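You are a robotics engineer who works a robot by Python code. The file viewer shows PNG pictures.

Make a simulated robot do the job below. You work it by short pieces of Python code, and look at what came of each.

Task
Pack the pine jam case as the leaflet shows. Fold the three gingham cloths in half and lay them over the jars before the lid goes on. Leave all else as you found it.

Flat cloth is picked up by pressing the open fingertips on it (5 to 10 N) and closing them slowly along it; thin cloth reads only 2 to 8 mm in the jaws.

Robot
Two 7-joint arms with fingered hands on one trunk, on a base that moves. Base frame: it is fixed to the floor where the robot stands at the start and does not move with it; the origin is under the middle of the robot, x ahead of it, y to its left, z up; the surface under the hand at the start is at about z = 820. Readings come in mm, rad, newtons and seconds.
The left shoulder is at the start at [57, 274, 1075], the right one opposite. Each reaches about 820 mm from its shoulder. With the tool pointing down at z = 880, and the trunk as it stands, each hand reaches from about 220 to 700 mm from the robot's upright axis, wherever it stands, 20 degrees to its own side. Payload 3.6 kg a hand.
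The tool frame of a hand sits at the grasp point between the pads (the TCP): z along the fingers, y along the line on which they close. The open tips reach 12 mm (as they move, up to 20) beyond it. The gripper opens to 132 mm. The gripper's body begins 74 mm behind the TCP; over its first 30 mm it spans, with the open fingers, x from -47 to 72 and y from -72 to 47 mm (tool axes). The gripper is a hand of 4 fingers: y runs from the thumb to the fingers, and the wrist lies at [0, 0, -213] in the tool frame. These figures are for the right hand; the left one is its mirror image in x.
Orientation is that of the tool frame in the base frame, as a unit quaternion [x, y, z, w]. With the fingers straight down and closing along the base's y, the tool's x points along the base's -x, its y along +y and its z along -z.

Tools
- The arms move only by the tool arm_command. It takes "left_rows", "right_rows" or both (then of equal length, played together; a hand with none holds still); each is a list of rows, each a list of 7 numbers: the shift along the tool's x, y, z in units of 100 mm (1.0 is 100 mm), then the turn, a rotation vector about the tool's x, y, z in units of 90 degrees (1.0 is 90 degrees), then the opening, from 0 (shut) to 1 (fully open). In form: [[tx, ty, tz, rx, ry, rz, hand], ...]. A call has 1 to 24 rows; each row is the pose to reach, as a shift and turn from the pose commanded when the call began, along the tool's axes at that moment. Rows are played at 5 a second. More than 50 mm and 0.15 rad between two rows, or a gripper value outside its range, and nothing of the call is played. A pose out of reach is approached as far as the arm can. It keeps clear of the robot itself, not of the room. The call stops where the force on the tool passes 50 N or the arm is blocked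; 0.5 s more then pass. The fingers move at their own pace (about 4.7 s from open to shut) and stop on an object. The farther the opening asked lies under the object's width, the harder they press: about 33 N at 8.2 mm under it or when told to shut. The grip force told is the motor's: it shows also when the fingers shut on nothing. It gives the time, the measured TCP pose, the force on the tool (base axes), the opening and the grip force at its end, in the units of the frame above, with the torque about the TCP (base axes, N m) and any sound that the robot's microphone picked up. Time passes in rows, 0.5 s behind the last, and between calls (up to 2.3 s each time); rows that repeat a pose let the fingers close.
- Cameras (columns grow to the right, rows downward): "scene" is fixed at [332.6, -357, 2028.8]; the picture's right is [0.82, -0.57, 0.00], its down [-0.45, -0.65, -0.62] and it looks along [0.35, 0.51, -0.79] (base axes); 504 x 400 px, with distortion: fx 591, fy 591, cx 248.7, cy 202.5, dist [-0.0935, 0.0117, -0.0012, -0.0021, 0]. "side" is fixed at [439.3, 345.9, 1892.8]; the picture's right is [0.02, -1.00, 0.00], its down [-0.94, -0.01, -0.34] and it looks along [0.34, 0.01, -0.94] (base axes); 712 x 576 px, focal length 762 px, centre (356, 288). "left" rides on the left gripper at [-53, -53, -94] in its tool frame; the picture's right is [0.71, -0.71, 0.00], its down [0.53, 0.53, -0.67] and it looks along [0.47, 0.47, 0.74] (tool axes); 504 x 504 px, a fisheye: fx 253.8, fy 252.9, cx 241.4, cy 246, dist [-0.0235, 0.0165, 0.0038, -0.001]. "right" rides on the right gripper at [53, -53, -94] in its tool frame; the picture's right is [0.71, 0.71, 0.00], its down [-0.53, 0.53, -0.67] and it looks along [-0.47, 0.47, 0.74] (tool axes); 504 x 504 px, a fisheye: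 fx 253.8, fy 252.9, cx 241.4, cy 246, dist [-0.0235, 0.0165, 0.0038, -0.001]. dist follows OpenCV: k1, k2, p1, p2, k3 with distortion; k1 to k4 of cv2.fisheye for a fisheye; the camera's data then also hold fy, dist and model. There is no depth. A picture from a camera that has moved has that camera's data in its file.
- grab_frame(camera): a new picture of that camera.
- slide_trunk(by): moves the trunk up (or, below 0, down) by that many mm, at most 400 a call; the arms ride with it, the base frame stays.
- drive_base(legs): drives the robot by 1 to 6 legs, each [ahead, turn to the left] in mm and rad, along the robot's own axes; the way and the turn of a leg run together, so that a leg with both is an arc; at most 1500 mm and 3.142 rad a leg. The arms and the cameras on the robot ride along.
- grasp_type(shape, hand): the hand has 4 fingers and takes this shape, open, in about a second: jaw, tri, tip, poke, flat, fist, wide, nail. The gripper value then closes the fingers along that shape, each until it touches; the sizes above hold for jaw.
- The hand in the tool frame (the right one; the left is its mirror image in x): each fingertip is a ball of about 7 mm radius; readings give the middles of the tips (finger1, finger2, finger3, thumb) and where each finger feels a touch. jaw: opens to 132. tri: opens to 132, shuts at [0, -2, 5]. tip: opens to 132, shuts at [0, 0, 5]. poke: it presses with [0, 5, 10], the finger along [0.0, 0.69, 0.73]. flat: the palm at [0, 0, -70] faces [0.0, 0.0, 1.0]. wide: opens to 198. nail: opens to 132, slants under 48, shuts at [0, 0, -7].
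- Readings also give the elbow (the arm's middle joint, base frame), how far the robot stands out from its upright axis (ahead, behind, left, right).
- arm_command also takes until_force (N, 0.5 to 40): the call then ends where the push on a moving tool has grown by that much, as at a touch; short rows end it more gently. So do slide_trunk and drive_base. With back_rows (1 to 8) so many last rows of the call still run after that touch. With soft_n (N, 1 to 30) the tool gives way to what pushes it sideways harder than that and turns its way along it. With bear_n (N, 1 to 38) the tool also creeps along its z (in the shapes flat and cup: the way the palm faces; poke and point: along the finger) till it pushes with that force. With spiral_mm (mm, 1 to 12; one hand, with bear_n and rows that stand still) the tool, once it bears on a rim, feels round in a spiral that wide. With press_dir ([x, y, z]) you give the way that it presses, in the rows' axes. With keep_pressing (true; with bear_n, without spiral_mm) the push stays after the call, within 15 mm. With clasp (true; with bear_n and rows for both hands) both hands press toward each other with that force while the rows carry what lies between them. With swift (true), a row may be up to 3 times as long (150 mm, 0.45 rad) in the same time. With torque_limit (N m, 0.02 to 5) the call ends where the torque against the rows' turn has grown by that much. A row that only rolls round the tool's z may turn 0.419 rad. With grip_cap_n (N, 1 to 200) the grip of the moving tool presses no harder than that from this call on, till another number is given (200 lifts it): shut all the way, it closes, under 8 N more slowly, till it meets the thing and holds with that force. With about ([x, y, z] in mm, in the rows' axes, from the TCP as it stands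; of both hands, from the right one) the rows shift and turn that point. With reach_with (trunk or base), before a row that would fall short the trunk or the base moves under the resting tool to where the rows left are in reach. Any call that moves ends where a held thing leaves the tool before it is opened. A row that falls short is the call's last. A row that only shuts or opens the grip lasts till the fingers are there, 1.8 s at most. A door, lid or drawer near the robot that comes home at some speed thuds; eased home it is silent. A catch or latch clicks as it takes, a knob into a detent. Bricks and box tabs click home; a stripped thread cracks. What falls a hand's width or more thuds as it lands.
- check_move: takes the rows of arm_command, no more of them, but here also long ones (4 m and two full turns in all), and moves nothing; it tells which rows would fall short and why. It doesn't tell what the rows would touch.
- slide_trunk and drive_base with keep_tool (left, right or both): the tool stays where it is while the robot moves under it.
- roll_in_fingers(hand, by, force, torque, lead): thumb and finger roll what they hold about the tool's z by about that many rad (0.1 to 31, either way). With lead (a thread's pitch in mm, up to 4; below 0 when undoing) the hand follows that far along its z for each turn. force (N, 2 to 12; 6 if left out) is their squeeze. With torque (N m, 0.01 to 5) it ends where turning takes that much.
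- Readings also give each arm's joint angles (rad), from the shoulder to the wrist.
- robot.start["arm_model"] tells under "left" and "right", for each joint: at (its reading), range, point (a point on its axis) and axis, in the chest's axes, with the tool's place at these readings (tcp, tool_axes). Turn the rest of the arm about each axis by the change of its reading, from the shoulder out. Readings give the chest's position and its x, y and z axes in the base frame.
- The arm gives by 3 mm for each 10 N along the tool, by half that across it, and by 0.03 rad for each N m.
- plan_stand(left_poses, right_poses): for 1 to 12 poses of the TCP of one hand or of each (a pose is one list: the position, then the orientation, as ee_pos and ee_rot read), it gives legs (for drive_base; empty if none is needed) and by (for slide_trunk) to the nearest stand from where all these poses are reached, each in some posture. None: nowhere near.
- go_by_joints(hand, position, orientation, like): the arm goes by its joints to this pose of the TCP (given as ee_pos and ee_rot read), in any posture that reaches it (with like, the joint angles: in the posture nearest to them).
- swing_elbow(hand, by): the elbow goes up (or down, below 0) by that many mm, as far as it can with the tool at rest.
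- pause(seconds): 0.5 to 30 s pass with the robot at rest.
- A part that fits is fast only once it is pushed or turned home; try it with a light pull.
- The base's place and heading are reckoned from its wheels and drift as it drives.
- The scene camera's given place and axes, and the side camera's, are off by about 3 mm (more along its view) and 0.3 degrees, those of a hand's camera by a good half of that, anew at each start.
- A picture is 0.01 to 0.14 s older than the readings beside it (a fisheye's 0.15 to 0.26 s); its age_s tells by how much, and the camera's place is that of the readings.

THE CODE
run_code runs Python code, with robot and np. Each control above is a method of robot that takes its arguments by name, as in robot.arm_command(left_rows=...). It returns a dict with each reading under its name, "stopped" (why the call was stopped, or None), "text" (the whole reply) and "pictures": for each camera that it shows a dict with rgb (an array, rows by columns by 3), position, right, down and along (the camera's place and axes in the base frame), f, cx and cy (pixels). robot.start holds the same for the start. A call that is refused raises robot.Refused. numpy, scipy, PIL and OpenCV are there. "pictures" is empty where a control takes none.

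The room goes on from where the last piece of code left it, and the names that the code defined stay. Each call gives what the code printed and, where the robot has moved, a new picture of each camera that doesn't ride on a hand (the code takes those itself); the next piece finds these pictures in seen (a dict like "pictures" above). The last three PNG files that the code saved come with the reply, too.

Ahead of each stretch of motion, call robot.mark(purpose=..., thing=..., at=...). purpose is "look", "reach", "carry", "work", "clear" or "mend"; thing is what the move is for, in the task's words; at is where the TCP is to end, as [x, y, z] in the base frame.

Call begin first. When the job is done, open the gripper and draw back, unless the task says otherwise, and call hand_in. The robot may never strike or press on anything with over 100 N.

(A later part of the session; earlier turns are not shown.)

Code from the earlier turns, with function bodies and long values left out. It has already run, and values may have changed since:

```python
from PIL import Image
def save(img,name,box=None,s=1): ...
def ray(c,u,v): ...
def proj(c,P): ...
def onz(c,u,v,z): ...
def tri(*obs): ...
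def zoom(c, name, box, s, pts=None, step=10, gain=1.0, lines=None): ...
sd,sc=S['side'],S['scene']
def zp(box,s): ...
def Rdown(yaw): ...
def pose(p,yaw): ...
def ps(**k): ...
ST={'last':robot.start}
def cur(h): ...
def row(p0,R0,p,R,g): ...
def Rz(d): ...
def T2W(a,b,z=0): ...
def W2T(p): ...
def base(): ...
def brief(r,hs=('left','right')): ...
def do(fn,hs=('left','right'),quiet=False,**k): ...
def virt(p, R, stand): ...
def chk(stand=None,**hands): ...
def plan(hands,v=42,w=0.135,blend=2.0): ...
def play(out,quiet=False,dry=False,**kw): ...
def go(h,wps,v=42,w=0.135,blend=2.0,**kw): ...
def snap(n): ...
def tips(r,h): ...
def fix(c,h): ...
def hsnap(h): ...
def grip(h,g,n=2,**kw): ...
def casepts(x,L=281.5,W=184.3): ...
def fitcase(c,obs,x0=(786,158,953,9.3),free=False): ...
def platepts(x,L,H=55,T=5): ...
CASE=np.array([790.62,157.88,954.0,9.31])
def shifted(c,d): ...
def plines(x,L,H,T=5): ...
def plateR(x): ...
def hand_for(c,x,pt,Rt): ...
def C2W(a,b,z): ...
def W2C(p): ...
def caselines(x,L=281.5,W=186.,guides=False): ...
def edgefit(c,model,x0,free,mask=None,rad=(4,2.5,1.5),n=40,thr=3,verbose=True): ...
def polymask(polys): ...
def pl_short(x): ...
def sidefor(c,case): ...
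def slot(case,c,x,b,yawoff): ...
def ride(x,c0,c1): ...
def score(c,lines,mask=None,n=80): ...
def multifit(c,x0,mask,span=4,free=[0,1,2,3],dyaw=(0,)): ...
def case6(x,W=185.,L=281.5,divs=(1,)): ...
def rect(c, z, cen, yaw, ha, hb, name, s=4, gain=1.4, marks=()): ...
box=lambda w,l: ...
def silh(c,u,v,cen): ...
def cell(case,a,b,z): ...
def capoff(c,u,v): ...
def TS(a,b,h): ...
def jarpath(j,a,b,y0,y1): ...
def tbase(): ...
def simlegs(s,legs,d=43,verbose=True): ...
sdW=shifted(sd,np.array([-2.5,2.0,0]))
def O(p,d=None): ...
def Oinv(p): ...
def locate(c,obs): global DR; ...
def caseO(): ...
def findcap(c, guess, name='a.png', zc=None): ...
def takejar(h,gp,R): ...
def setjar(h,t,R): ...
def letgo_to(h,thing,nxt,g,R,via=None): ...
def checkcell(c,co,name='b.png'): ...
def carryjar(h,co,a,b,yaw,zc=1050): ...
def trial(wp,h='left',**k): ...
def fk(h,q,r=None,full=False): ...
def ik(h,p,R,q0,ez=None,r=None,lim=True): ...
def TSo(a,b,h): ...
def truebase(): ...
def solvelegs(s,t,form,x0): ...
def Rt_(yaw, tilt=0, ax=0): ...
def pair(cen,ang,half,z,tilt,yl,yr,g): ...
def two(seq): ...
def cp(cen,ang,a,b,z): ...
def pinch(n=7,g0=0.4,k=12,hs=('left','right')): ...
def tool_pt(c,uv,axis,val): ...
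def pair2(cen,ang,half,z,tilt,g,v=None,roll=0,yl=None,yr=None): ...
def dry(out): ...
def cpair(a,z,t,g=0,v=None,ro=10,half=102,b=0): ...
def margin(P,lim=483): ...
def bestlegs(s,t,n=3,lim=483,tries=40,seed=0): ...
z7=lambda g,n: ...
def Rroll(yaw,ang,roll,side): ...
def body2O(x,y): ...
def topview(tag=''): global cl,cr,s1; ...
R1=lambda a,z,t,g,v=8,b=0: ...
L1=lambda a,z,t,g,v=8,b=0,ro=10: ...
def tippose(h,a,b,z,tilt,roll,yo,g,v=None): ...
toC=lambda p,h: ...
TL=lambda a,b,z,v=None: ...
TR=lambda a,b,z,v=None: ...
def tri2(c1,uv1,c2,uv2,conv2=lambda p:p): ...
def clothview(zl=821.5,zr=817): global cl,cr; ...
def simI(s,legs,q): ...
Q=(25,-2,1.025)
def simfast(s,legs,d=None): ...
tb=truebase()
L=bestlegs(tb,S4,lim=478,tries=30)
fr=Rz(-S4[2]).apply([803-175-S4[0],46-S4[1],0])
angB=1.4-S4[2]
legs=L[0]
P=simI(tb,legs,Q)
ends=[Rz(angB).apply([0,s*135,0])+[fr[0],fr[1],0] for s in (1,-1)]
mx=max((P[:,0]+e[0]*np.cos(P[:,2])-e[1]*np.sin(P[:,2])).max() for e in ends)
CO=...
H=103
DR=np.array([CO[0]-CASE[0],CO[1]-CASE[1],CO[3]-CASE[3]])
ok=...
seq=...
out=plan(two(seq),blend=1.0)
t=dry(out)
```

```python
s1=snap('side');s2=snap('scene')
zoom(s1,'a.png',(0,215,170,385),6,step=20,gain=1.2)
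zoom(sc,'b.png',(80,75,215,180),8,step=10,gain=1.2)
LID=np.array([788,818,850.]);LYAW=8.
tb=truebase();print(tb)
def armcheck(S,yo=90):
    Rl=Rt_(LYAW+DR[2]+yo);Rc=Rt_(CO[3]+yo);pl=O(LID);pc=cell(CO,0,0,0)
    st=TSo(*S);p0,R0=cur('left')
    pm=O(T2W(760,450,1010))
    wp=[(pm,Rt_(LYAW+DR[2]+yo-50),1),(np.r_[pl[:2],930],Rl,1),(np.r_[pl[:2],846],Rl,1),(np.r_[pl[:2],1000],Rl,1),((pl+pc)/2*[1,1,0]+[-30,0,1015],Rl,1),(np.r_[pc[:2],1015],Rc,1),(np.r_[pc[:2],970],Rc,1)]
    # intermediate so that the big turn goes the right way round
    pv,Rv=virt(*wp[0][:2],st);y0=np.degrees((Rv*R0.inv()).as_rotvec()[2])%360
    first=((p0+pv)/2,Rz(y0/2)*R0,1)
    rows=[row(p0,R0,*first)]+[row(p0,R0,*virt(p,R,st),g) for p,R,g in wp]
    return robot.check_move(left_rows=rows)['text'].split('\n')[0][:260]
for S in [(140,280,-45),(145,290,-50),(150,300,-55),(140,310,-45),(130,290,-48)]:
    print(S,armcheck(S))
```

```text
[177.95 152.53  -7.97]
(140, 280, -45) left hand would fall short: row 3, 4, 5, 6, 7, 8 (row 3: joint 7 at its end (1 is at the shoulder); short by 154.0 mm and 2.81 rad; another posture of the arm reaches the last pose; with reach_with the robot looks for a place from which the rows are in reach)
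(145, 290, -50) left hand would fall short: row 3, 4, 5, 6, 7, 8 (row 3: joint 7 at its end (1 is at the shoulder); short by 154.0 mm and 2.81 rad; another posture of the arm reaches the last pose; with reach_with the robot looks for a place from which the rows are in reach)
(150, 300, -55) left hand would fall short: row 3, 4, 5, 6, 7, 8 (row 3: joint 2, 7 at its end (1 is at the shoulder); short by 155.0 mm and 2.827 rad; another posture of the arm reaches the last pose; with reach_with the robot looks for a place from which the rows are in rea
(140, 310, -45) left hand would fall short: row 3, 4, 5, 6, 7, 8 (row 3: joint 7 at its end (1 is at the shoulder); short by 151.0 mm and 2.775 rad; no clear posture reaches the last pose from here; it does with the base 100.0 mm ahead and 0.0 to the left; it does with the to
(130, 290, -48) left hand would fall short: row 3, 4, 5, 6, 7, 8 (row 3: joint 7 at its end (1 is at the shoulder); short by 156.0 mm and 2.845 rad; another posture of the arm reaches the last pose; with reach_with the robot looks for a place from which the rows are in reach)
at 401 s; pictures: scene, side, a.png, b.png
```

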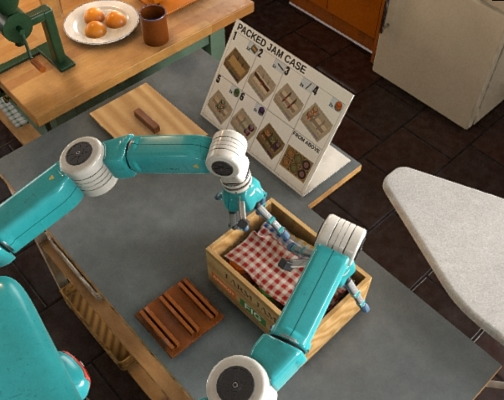

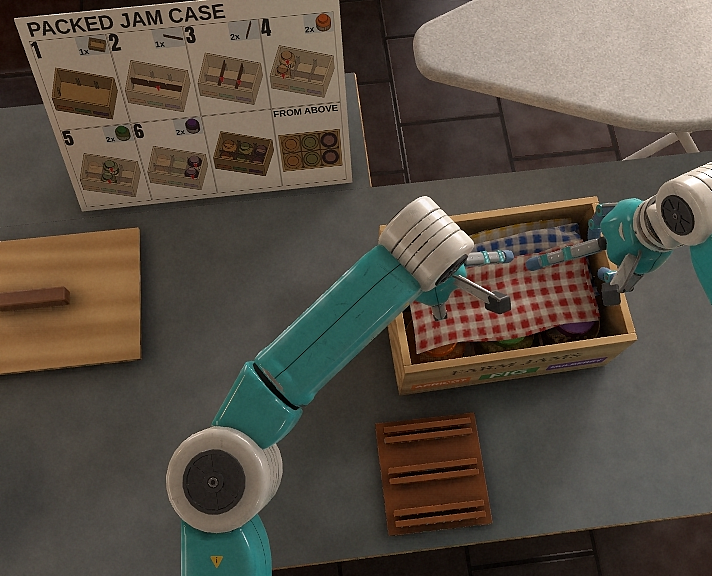

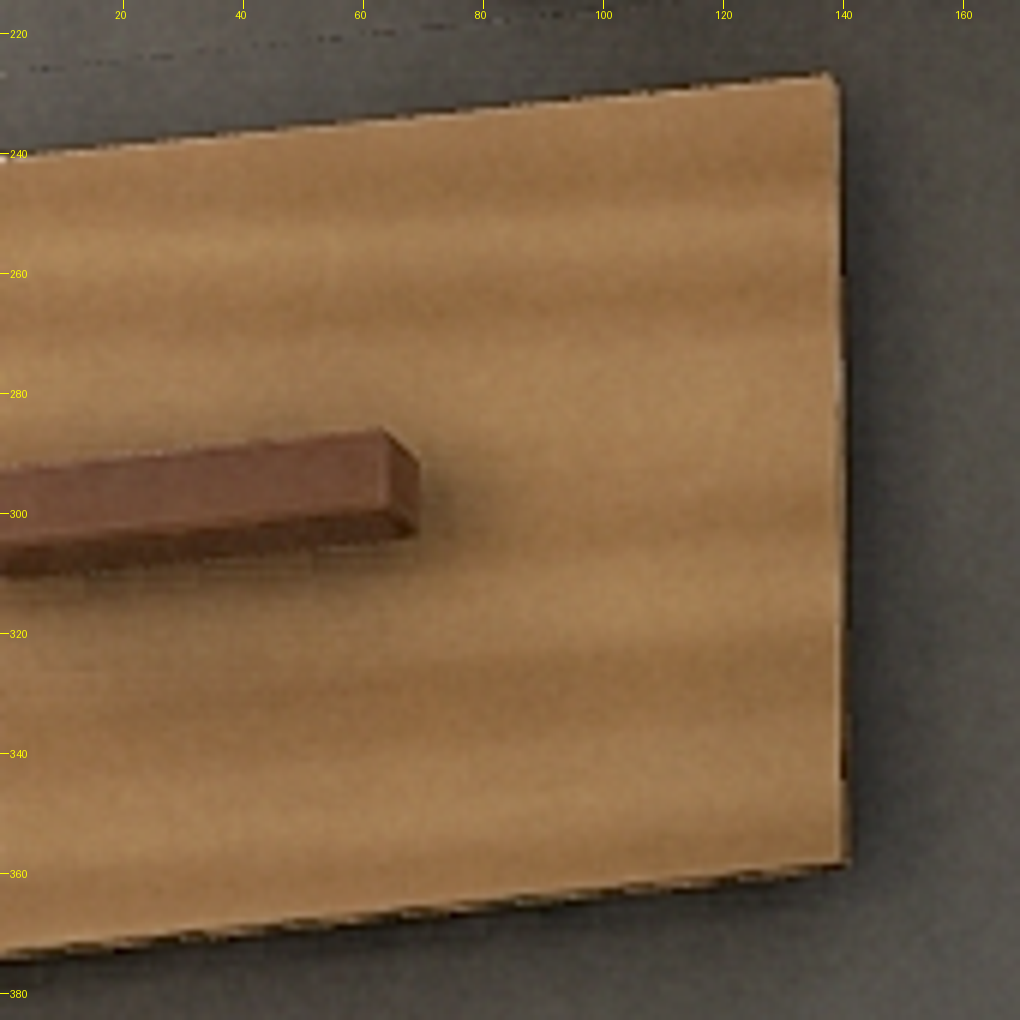

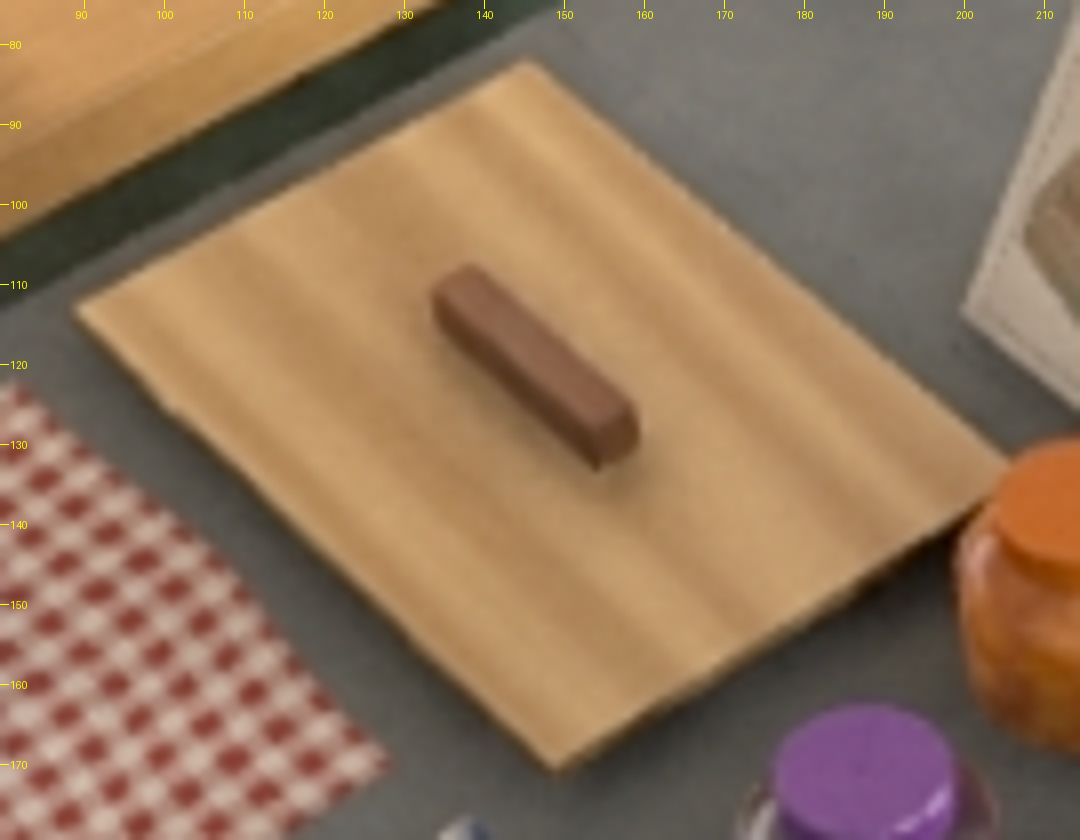

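```python
def rows_unwrapped(h,wps):
    p0,R0=cur(h);rows=[];prev=np.zeros(3)
    for p,R,g in wps:
        rw=row(p0,R0,p,R,g);rv=np.array(rw[3:6]);n=np.linalg.norm(rv)
        if n>1e-6:
            alt=rv*(1-4/n)
            if np.linalg.norm(alt-prev)<np.linalg.norm(rv-prev): rv=alt
        prev=rv;rows.append([*rw[:3],*map(float,rv),rw[6]])
    return rows
def armcheck(S,yo=90):
    Rl=Rt_(LYAW+DR[2]+yo);Rc=Rt_(CO[3]+yo);pl=O(LID);pc=cell(CO,0,0,0)
    st=TSo(*S);p0,R0=cur('left')
    pm=O(T2W(760,450,1010))
    wp=[(pm,Rt_(LYAW+DR[2]+yo-70),1),(np.r_[pl[:2],930],Rl,1),(np.r_[pl[:2],846],Rl,1),(np.r_[pl[:2],1000],Rl,1),((pl+pc)/2*[1,1,0]+[-30,0,1015],Rl,1),(np.r_[pc[:2],1015],Rc,1),(np.r_[pc[:2],970],Rc,1)]
    wp=[(p0+[-30,0,0],Rt_(-75),1)]+[(*virt(p,R,st),g) for p,R,g in wp]
    return robot.check_move(left_rows=rows_unwrapped('left',wp))['text'].split('\n')[0][:200]
for S in [(140,280,-45),(145,290,-50),(150,300,-55),(140,310,-45),(130,290,-48)]:
    for yo in (90,0): print(S,yo,armcheck(S,yo))
for z in (828,832,836):
    b_=onz(sdW,68.7,303.7,z);o,d=ray(sdW,63.5,299.3);t=np.dot((b_-o)[:2],d[:2])/np.dot(d[:2],d[:2]);print(z,b_.round(1),(o+d*t).round(1))
print(tri2(sdW,(63.5,299.3),sc,(154,128.5)),tri2(sdW,(140,358),sc,(149,170)),tri2(sdW,(63,286.3),sc,(158,125)))
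```

```text
(140, 280, -45) 90 every row is in reach
(140, 280, -45) 0 every row is in reach
(145, 290, -50) 90 every row is in reach
(145, 290, -50) 0 every row is in reach
(150, 300, -55) 90 every row is in reach
(150, 300, -55) 0 every row is in reach
(140, 310, -45) 90 left hand would fall short: row 7, 8 (row 7: the arm is stretched; short by 21.0 mm and 0.0 rad; no clear posture reaches the last pose from here; it does with the base 100.0 mm ahead and 0.0 to the l
(140, 310, -45) 0 left hand would fall short: row 7, 8 (row 7: the arm is stretched; short by 21.0 mm and 0.0 rad; no clear posture reaches the last pose from here; it does with the base 100.0 mm ahead and 0.0 to the l
(130, 290, -48) 90 every row is in reach
(130, 290, -48) 0 every row is in reach
828 [790.2 777.5 828. ] [789.9 777.7 848.6]
832 [788.9 775.9 832. ] [788.6 776.1 852.5]
836 [787.5 774.3 836. ] [787.3 774.5 856.5]
(array([790.96, 782.32, 837.12]), np.float64(5.449023326789418)) (array([708.73, 665.1 , 821.34]), np.float64(4.849479994691444)) (array([807.2 , 783.64, 842.44]), np.float64(9.344420090875897))
at 401 s; pictures: scene, side
```

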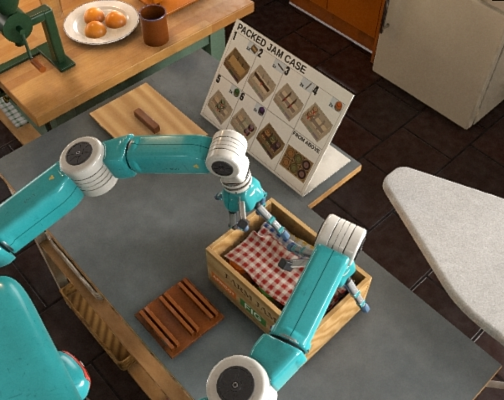

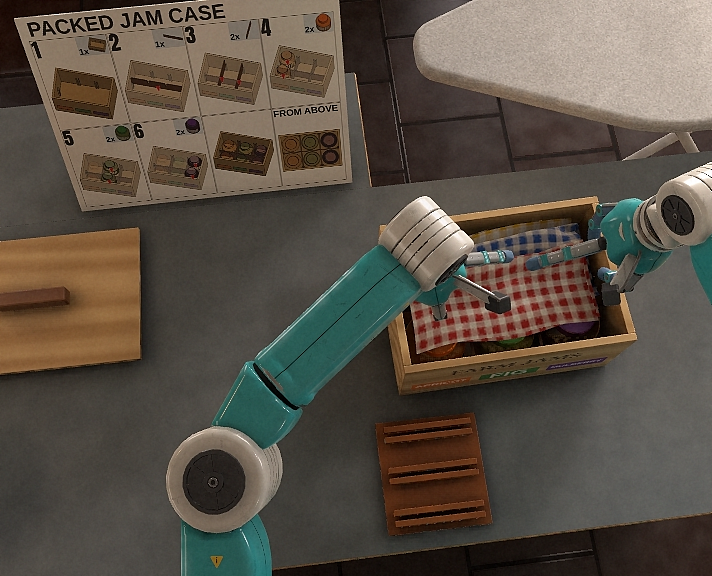

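```python
S5=(143,290,-52)
L=bestlegs(tb,S5,lim=478,tries=30)
L2=bestlegs(tb,S5,n=2,lim=478,tries=15)
for l in L+L2:
    print([(round(a),round(np.degrees(b))) for a,b in l],end='')
    for q in ((13.3,0,1),(38.5,-2.7,1.06)):
        P=simI(tb,l,q);print('  ',P[-1,:2].round(0),margin(P,483).min().round(0),end='')
    print()
```

```text
718 [(-157, -86), (-123, 22), (126, 21)] margin 0.0
1028 [(-247, 30), (238, 33), (13, -107)] margin -0.0
1513 [(-620, -136), (273, 99), (140, -6)] margin 3.1
[(-157, -86), (-123, 22), (126, 21)]   [138. 283.] 6.0   [147. 302.] 4.0
[(-247, 30), (238, 33), (13, -107)]   [135. 279.] 12.0   [148. 303.] 1.0
[(-620, -136), (273, 99), (140, -6)]   [139. 286.] 12.0   [147. 301.] 2.0
at 401 s; pictures: none, as the robot has not moved
```

```python
hd=np.degrees(base()[2]);z3=lambda p,z:np.r_[p[:2],z]
out=plan({'left':[(z3(body2O(480,330),1025),Rt_(hd+10),0.9)],'right':[(z3(body2O(390,-250),1030),Rt_(hd-70),0.6)]},blend=2)
t=dry(out);print(len(out['left']),t)
if t.startswith('every'):
    robot.mark(purpose='reach',thing='lid',at=[float(x) for x in O(LID)])
    r=play(out,grip_cap_n=200)
    r=do(robot.grasp_type,shape='jaw',hand='left',quiet=True);ST['g_left']=1.0;print(r['left_fingertips'],r['left_finger_gap'])
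    r=do(robot.drive_base,legs=L[0]);print(truebase())
    cl=hsnap('left');Image.fromarray(cl['rgb']).resize((1008,1008),Image.BICUBIC).save('h.png')
```

```text
15 every row is in reach
rows 15
t 404.7 stopped: None
left [640.6, 478.5, 1024.3] yaw/tilts [ 7.34  0.34 -0.02] F [0.0, -0.1, 0.1] T [0.04, -0.01, -0.02] gap 118.4 gf 0.1 q [1.696, 1.293, -1.168, 1.613, -1.272, 1.824, -0.653] elb [426.0, 656.0, 1159.9]
right [524.3, -96.3, 1030.2] yaw/tilts [-72.91  -0.07   0.09] F [-0.1, -0.2, -0.4] T [0.04, -0.01, 0.01] gap 77.9 gf 0.0 q [1.876, 1.307, -1.253, 1.997, 2.051, -1.702, 0.794] elb [369.0, -336.8, 1193.1]
  > left joints allow a turn about the tool's z of: [2.269, -3.665]
  > right joints allow a turn about the tool's z of: [2.269, -3.84]
[[-73.5, 0.1, 5.1], [0.0, 72.8, 5.0], [74.3, -0.3, 5.1], [0.4, -72.8, 5.0]] 131.2
t 412.7 stopped: None
left [672.9, 179.8, 1024.2] yaw/tilts [-35.64   0.15   0.29] F [0.0, -0.2, 0.0] T [0.04, -0.02, -0.02] gap 131.6 gf 0.1 q [1.696, 1.292, -1.166, 1.613, -1.274, 1.826, -0.644] elb [639.1, 456.1, 1159.0]
right [193.8, -158.0, 1029.9] yaw/tilts [-116.24   -0.1     0.06] F [-0.5, -0.2, -0.7] T [0.03, -0.08, 0.0] gap 78.1 gf 0.0 q [1.873, 1.307, -1.251, 1.998, 2.051, -1.703, 0.794] elb [-84.0, -227.0, 1192.9]
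[144.01 274.11 -51.29]
at 413 s; pictures: scene, side, h.png
```

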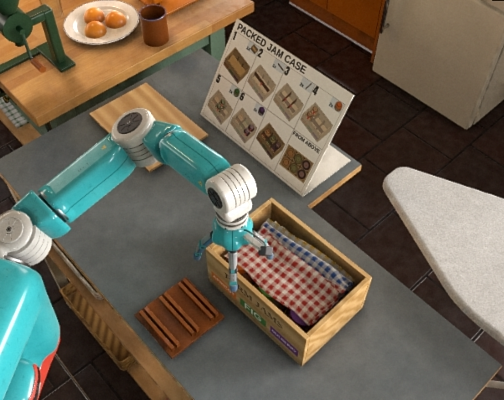

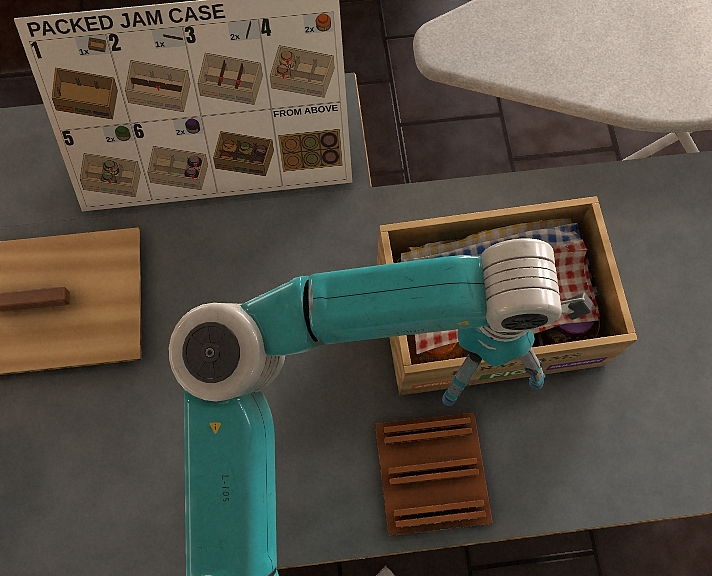

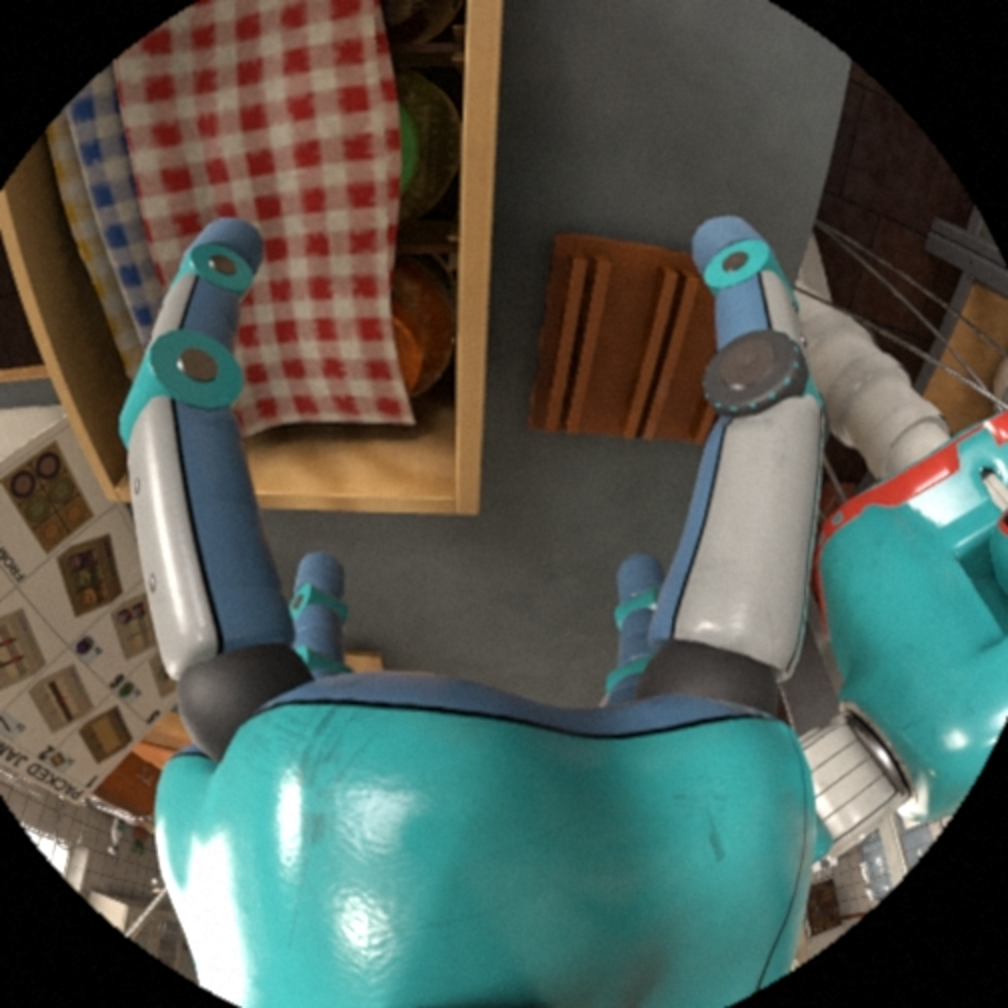

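```python
locate(cl,{'caseNL':(239,257),'caseFL':(55,249.5),'rackFL':(264.5,214),'rackFR':(278,116.5)})
CO=caseO();print(CO,truebase())
mk=box(185.5/2,281.5/2)+box(205.5/2,301.5/2)
rect(cl,954,CO[:2],CO[3],125,175,'a.png',s=3.2,gain=1.5,marks=mk)
pl=O(LID);Rl=Rt_(LYAW+DR[2]+90);print(pl)
wp=[(O(T2W(770,430,1005)),Rt_(LYAW+DR[2]+25),1),(O(T2W(868,670,965)),Rt_(LYAW+DR[2]+82),1),(z3(pl,915),Rl,1,25)]
out=plan({'left':wp},blend=2.5);print(len(out['left']),dry(out))
Rc=Rt_(CO[3]+90)
r=robot.check_move(left_rows=rows_unwrapped('left',[w[:3] for w in wp]+[(z3(pl,843),Rl,1),(z3(pl,1000),Rl,1),(O(T2W(830,380,1015)),Rl,1),(cell(CO,0,0,1010),Rc,1),(cell(CO,0,0,965),Rc,1)]));print(r['text'].split('\n')[0])
```

```text
drift [-10.29 -28.66  -2.03] res [ 0.11 -1.12 -0.67  0.22  0.7   1.11 -0.24  0.3 ]
[780.33 129.19 954.     7.28] [144.83 275.54 -51.82]
[801.07 788.99 850.  ]
22 every row is in reach
every row is in reach
at 413 s; pictures: scene, side, a.png
```

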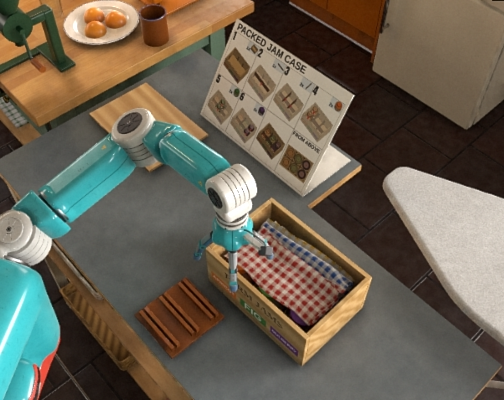

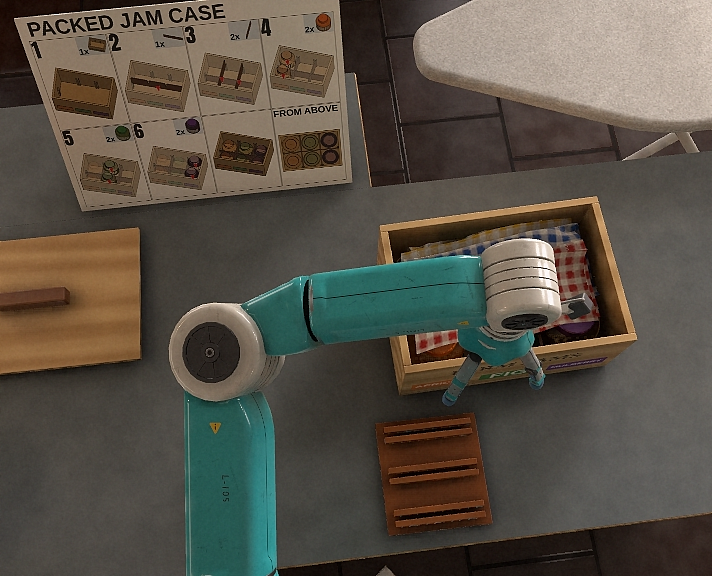

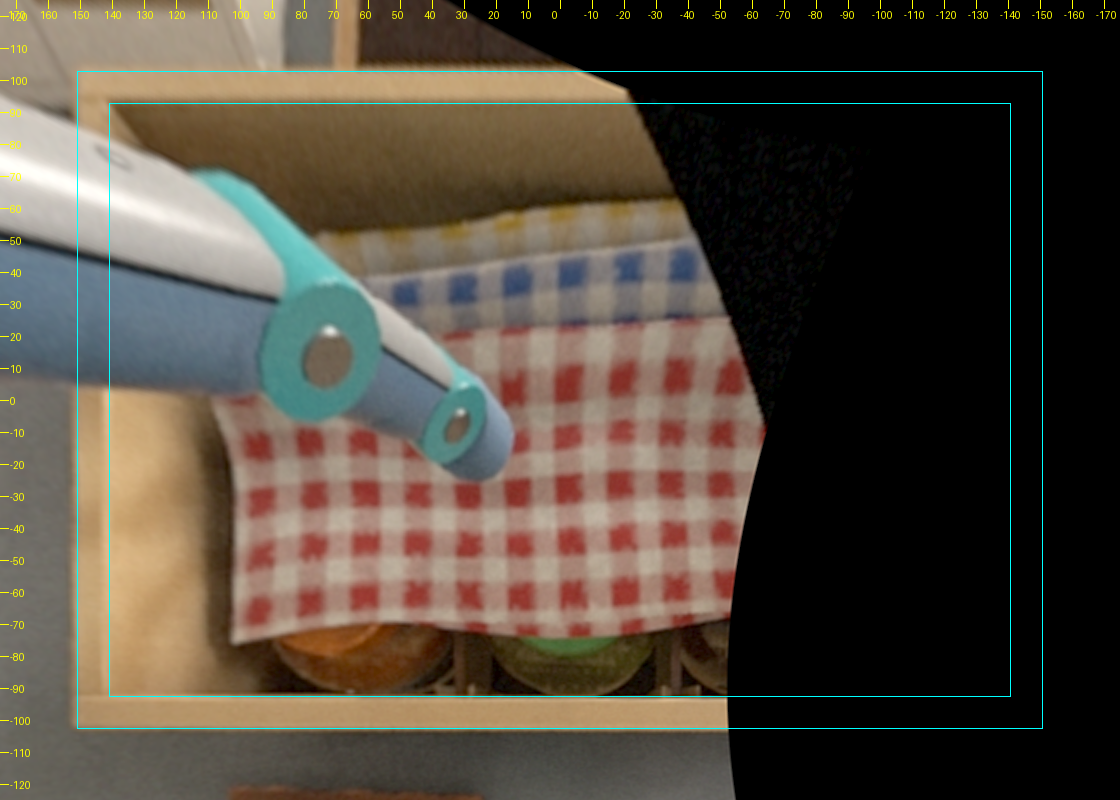

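```python
clcase=cl;CO[:2]=cell(CO,0.3,1.5,0)[:2]
robot.mark(purpose='reach',thing='lid',at=[float(pl[0]),float(pl[1]),843.])
r=play(out)
cl=hsnap('left');Image.fromarray(cl['rgb']).resize((1008,1008),Image.BICUBIC).save('h.png')
LA=LYAW+DR[2]
rect(cl,832,pl,LA,130,175,'a.png',s=3.2,gain=1.3,marks=box(205.5/2,301.5/2)+box(10,50))
rect(cl,852,pl,LA,40,75,'b.png',s=7,gain=1.5,marks=box(10,50))
```

```text
rows 22
t 418.1 stopped: None
left [801.2, 789.4, 912.9] yaw/tilts [95.92 -0.15  0.17] F [-0.2, -0.2, 0.1] T [0.03, -0.06, -0.02] gap 131.6 gf 0.0 q [1.351, 2.059, -1.984, 0.766, -0.855, 1.417, -0.241] elb [537.1, 671.9, 1150.9]
  > left joints allow a turn about the tool's z of: [2.793, -3.142]
at 418 s; pictures: scene, side, h.png, a.png, b.png
```

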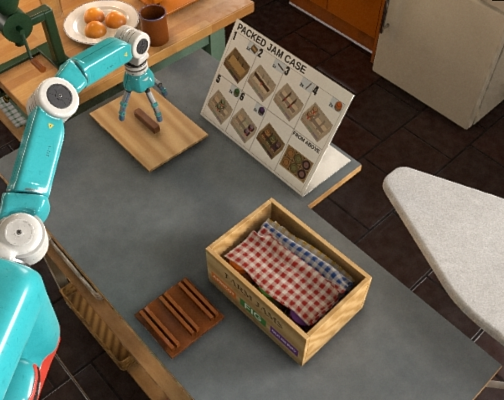

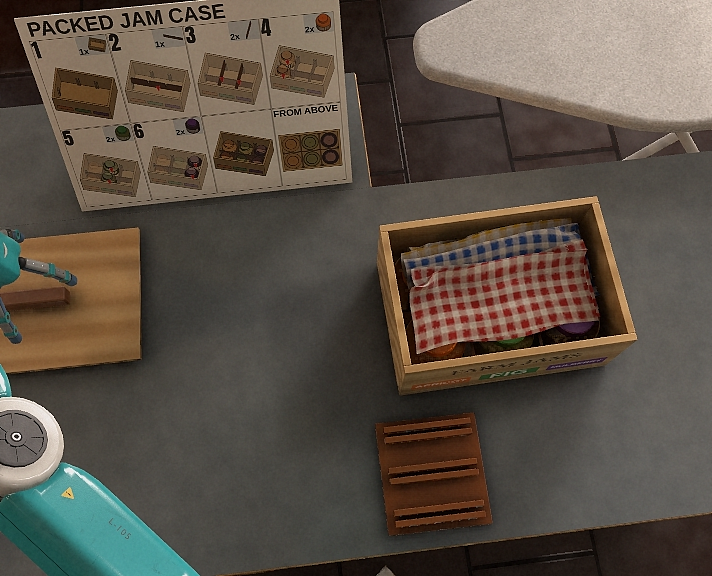

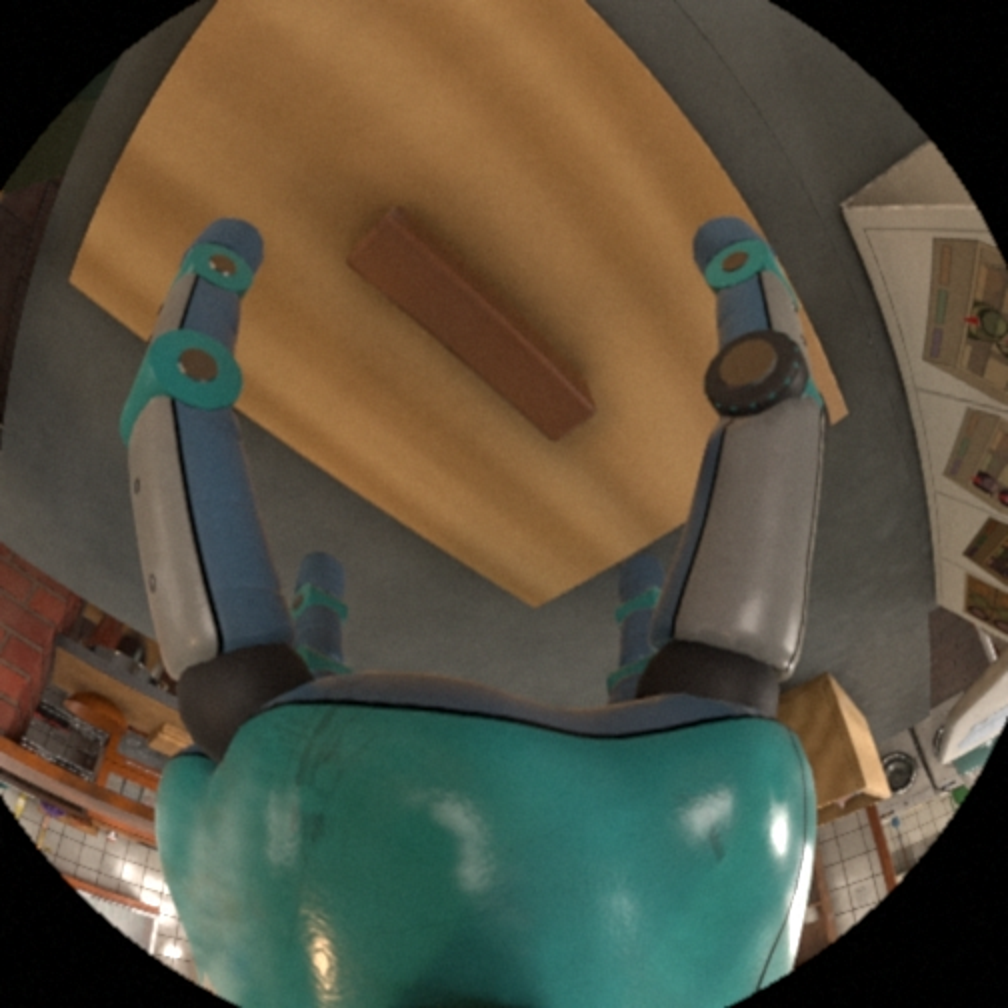

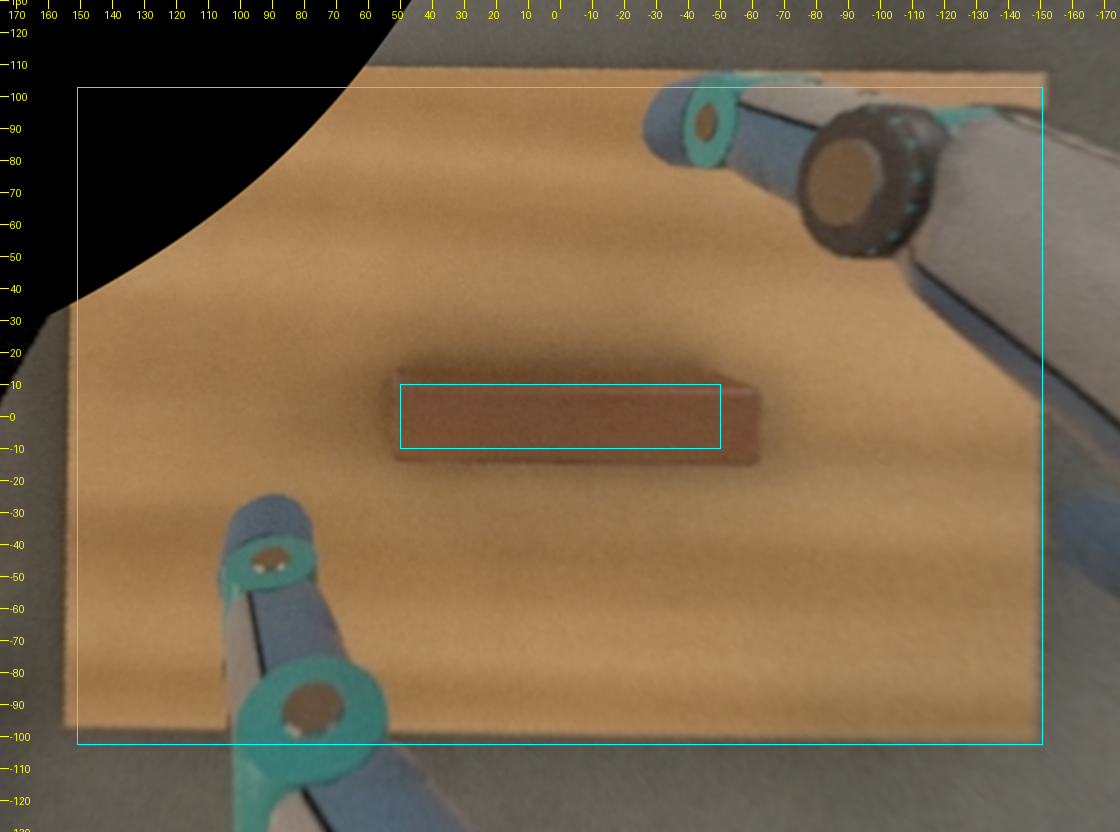

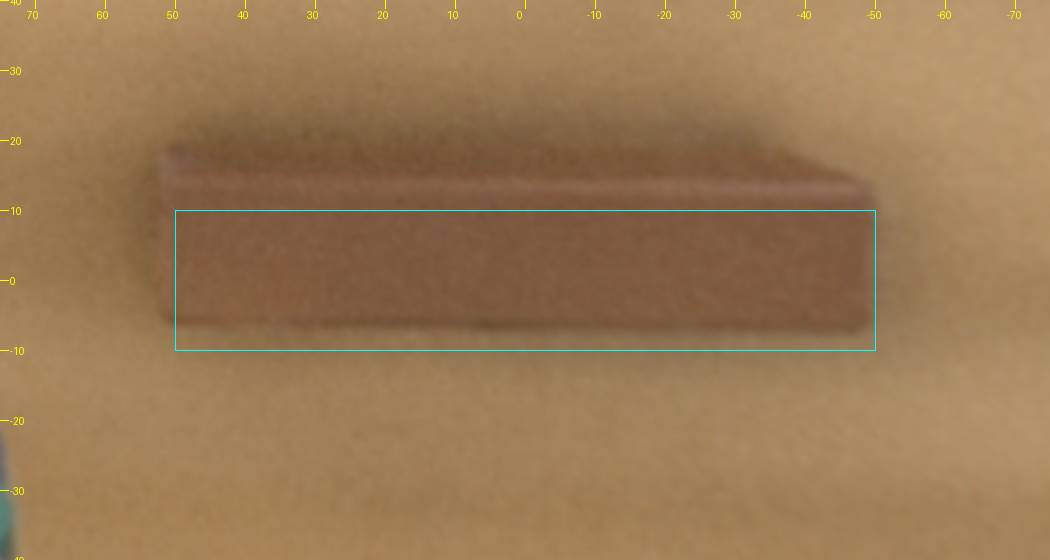

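```python
cl_lid=cl
pg=cp(pl,LA,5,2,848.5);LA2=LA-0.7;Rg=Rt_(LA2+90)
r=go('left',[(z3(pg,875),Rg,0.95,22),(pg,Rg,0.88,12)],blend=1.5)
print(r['left_fingertips'])
if not r['stopped'] and abs(r['left_wrist_force'][2])<4:
    r=grip('left',0.0,n=3,grip_cap_n=200)
    print(r['text'])
cl=hsnap('left');Image.fromarray(cl['rgb']).resize((1008,1008),Image.BICUBIC).save('h.png')
```

```text
rows 6
t 419.8 stopped: None
left [805.5, 790.8, 849.1] yaw/tilts [95.11  0.23 -0.25] F [0.0, -0.2, 0.0] T [0.04, -0.02, -0.02] gap 107.8 gf 0.0 q [1.246, 1.937, -2.257, 0.745, -0.497, 1.239, -0.368] elb [560.1, 656.0, 1135.0]
  > left joints allow a turn about the tool's z of: [2.618, -3.316]
[[-67.5, -0.9, 3.1], [-0.2, 61.9, 6.6], [68.4, 0.4, 3.4], [-0.5, -64.2, 5.5]]
t 425.1 stopped: None
left [806.2, 790.7, 848.3] yaw/tilts [95.19  0.08 -0.08] F [1.7, -0.2, 0.2] T [0.09, -0.02, -0.02] gap 43.6 gf 32.9 q [1.246, 1.936, -2.257, 0.745, -0.499, 1.236, -0.367] elb [560.1, 655.0, 1133.8]
  > left_mean force: [0.22, -0.11, 0.11]
  > left_touch: [[-52.4, 0.3, 4.8], [-1.1, 12.0, 4.2], [47.4, 0.7, 5.3], [0.0, -10.4, 3.7]]
  > right_mean force: [-0.21, -0.16, -0.2]
  > left joints allow a turn about the tool's z of: [2.618, -3.316]
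left [[-54.7, 0.5, 5.1], [0.7, 15.7, 3.3], [50.2, 0.0, 4.4], [-0.1, -13.0, 3.9]]
time: 425.1
left_ee_pos: [806.2, 790.7, 848.3]
left_ee_rot: [0.738, -0.674, 0.0, 0.001]
left_wrist_force: [1.7, -0.2, 0.2]
left_mean force: [0.22, -0.11, 0.11]
left_ft_torque: [0.09, -0.02, -0.02]
left_finger_gap: 43.6
left_finger_force: 32.9
left_shape: jaw
left_fingertips: [[-54.7, 0.5, 5.1], [0.7, 15.7, 3.3], [50.2, 0.0, 4.4], [-0.1, -13.0, 3.9]]
left_touch: [[-52.4, 0.3, 4.8], [-1.1, 12.0, 4.2], [47.4, 0.7, 5.3], [0.0, -10.4, 3.7]]
left_joint angles: [1.246, 1.936, -2.257, 0.745, -0.499, 1.236, -0.367]
left_elbow: [560.1, 655.0, 1133.8]
right_ee_pos: [193.7, -157.5, 1030.2]
right_ee_rot: [0.849, 0.528, 0.001, 0.0]
right_wrist_force: [-0.1, -0.2, -0.2]
right_mean force: [-0.21, -0.16, -0.2]
right_ft_torque: [0.02, -0.02, 0.0]
right_finger_gap: 78.1
right_finger_force: 0.0
right_shape: tip
right_fingertips: [[96.0, -0.8, -9.5], [-0.2, 44.5, 5.9], [-92.9, -0.1, -6.6], [0.2, -45.9, 5.1]]
right_joint angles: [1.873, 1.307, -1.251, 1.998, 2.051, -1.703, 0.794]
right_elbow: [-84.0, -227.0, 1192.9]
left joints allow a turn about the tool's z of: [2.618, -3.316]
trunk travel left (down, up): [-325.0, 351.0]
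robot x, y, heading: [100.5, 288.3, -0.802]
stands out: [450.0, 260.0, 960.0, 560.0]
chest position: [112.5, 280.7, 1047.8]
chest axes: [[0.6921, -0.7175, -0.0786], [0.7198, 0.6942, -0.0003], [0.0548, -0.0564, 0.9969]]
at 425 s; pictures: scene, side, h.png
```

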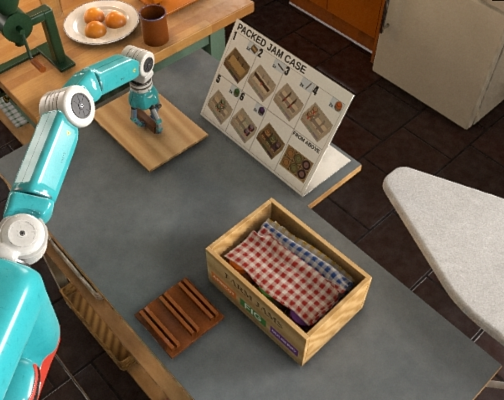

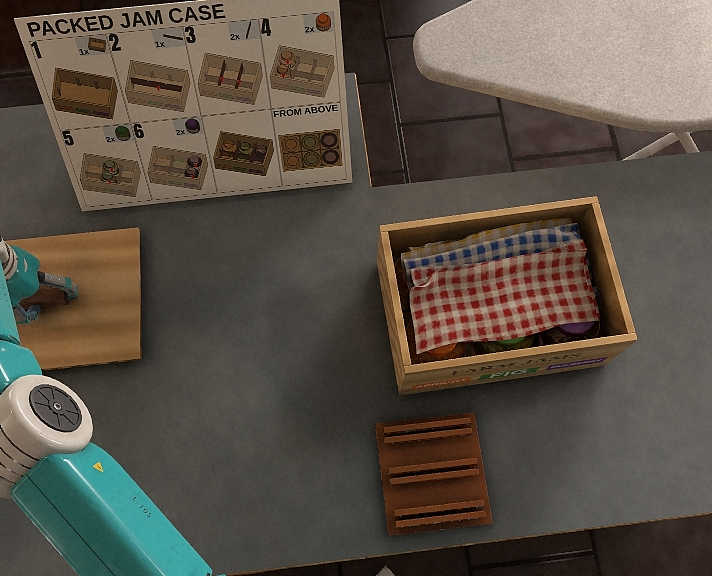

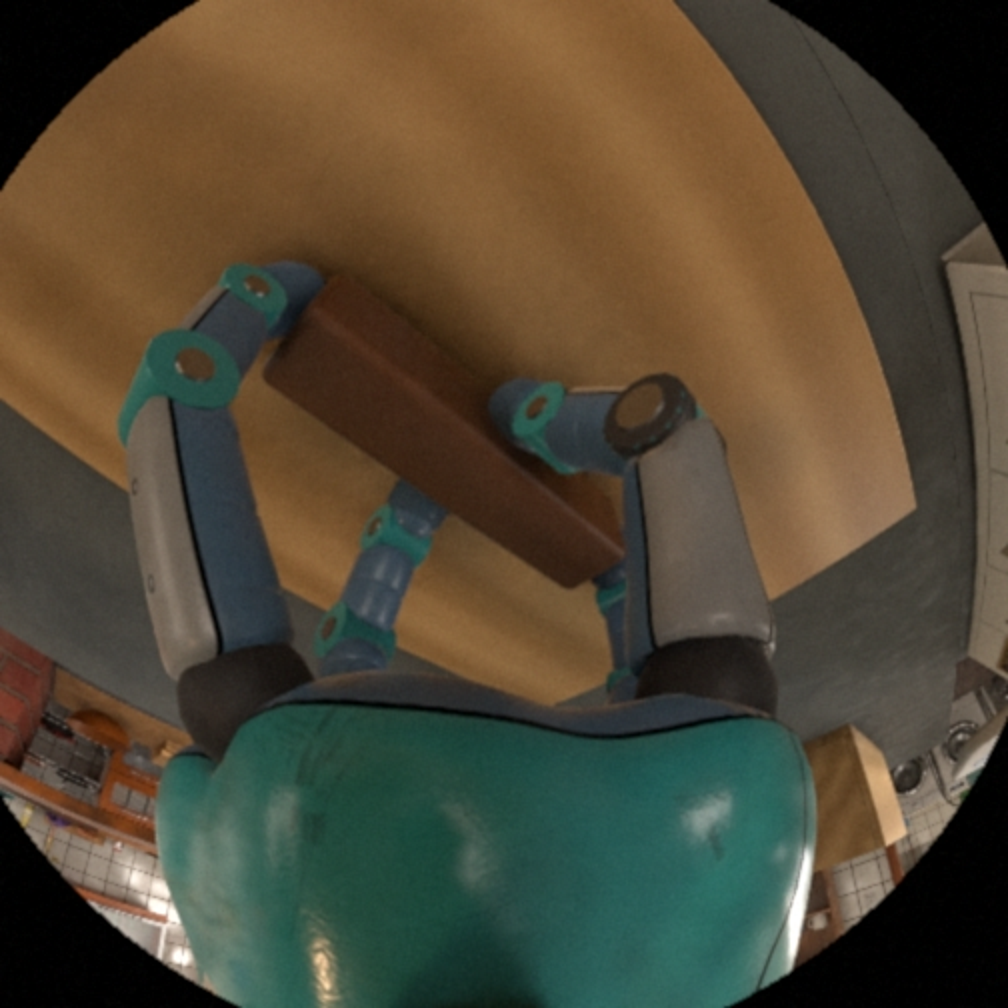

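```python
cl_g=cl;pg_,Rg_=cur('left');ag=np.degrees(np.arctan2(*(-Rg_.apply([0,1,0]))[1::-1]));print(ag)
rect(cl,834,pg_,ag,130,175,'a.png',s=3.2,gain=1.3,marks=box(205.5/2,301.5/2))
Rc=Rt_(CO[3]+90)
wp=[(z3(pg_,870),Rg,0,10),(z3(pg_,960)+[-8,-8,0],Rg,0,26),(O(T2W(850,560,1012)),Rg,0,32),(cell(CO,0,300,1015),Rc,0,34),(cell(CO,0,190,1010),Rc,0,26)]
out=plan({'left':wp},blend=2.5);t=dry(out);print(len(out['left']),t)
if t.startswith('every'):
    robot.mark(purpose='carry',thing='lid',at=[float(x) for x in cell(CO,0,0,972)])
    r=play(out);print(r['left_fingertips'],r.get('left_touch'))
    cl=hsnap('left');Image.fromarray(cl['rgb']).resize((1008,1008),Image.BICUBIC).save('h.png')
    rect(cl,954,CO[:2],CO[3],125,175,'b.png',s=3.2,gain=1.5,marks=mk)
```

```text
5.190342075778336
24 every row is in reach
rows 24
t 430.4 stopped: None
left [756.9, 319.3, 1012.4] yaw/tilts [97.54 -0.01 -0.16] F [0.0, 0.0, -3.9] T [0.0, -0.03, -0.01] gap 43.3 gf 33.0 q [1.419, 1.616, -0.981, 1.58, -1.326, 1.845, 1.29] elb [620.0, 560.9, 1140.8]
  > left_touch: [[-52.0, 0.2, 4.9], [0.2, 12.0, 3.5], [48.0, 0.1, 5.7], [-0.6, -9.6, 3.7]]
  > left joints allow a turn about the tool's z of: [4.189, -1.745]
[[-54.7, 0.5, 5.1], [0.7, 15.7, 3.3], [50.2, 0.0, 4.4], [-0.1, -13.0, 3.9]] [[-52.0, 0.2, 4.9], [0.2, 12.0, 3.5], [48.0, 0.1, 5.7], [-0.6, -9.6, 3.7]]
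at 430 s; pictures: scene, side, a.png, h.png, b.png
```

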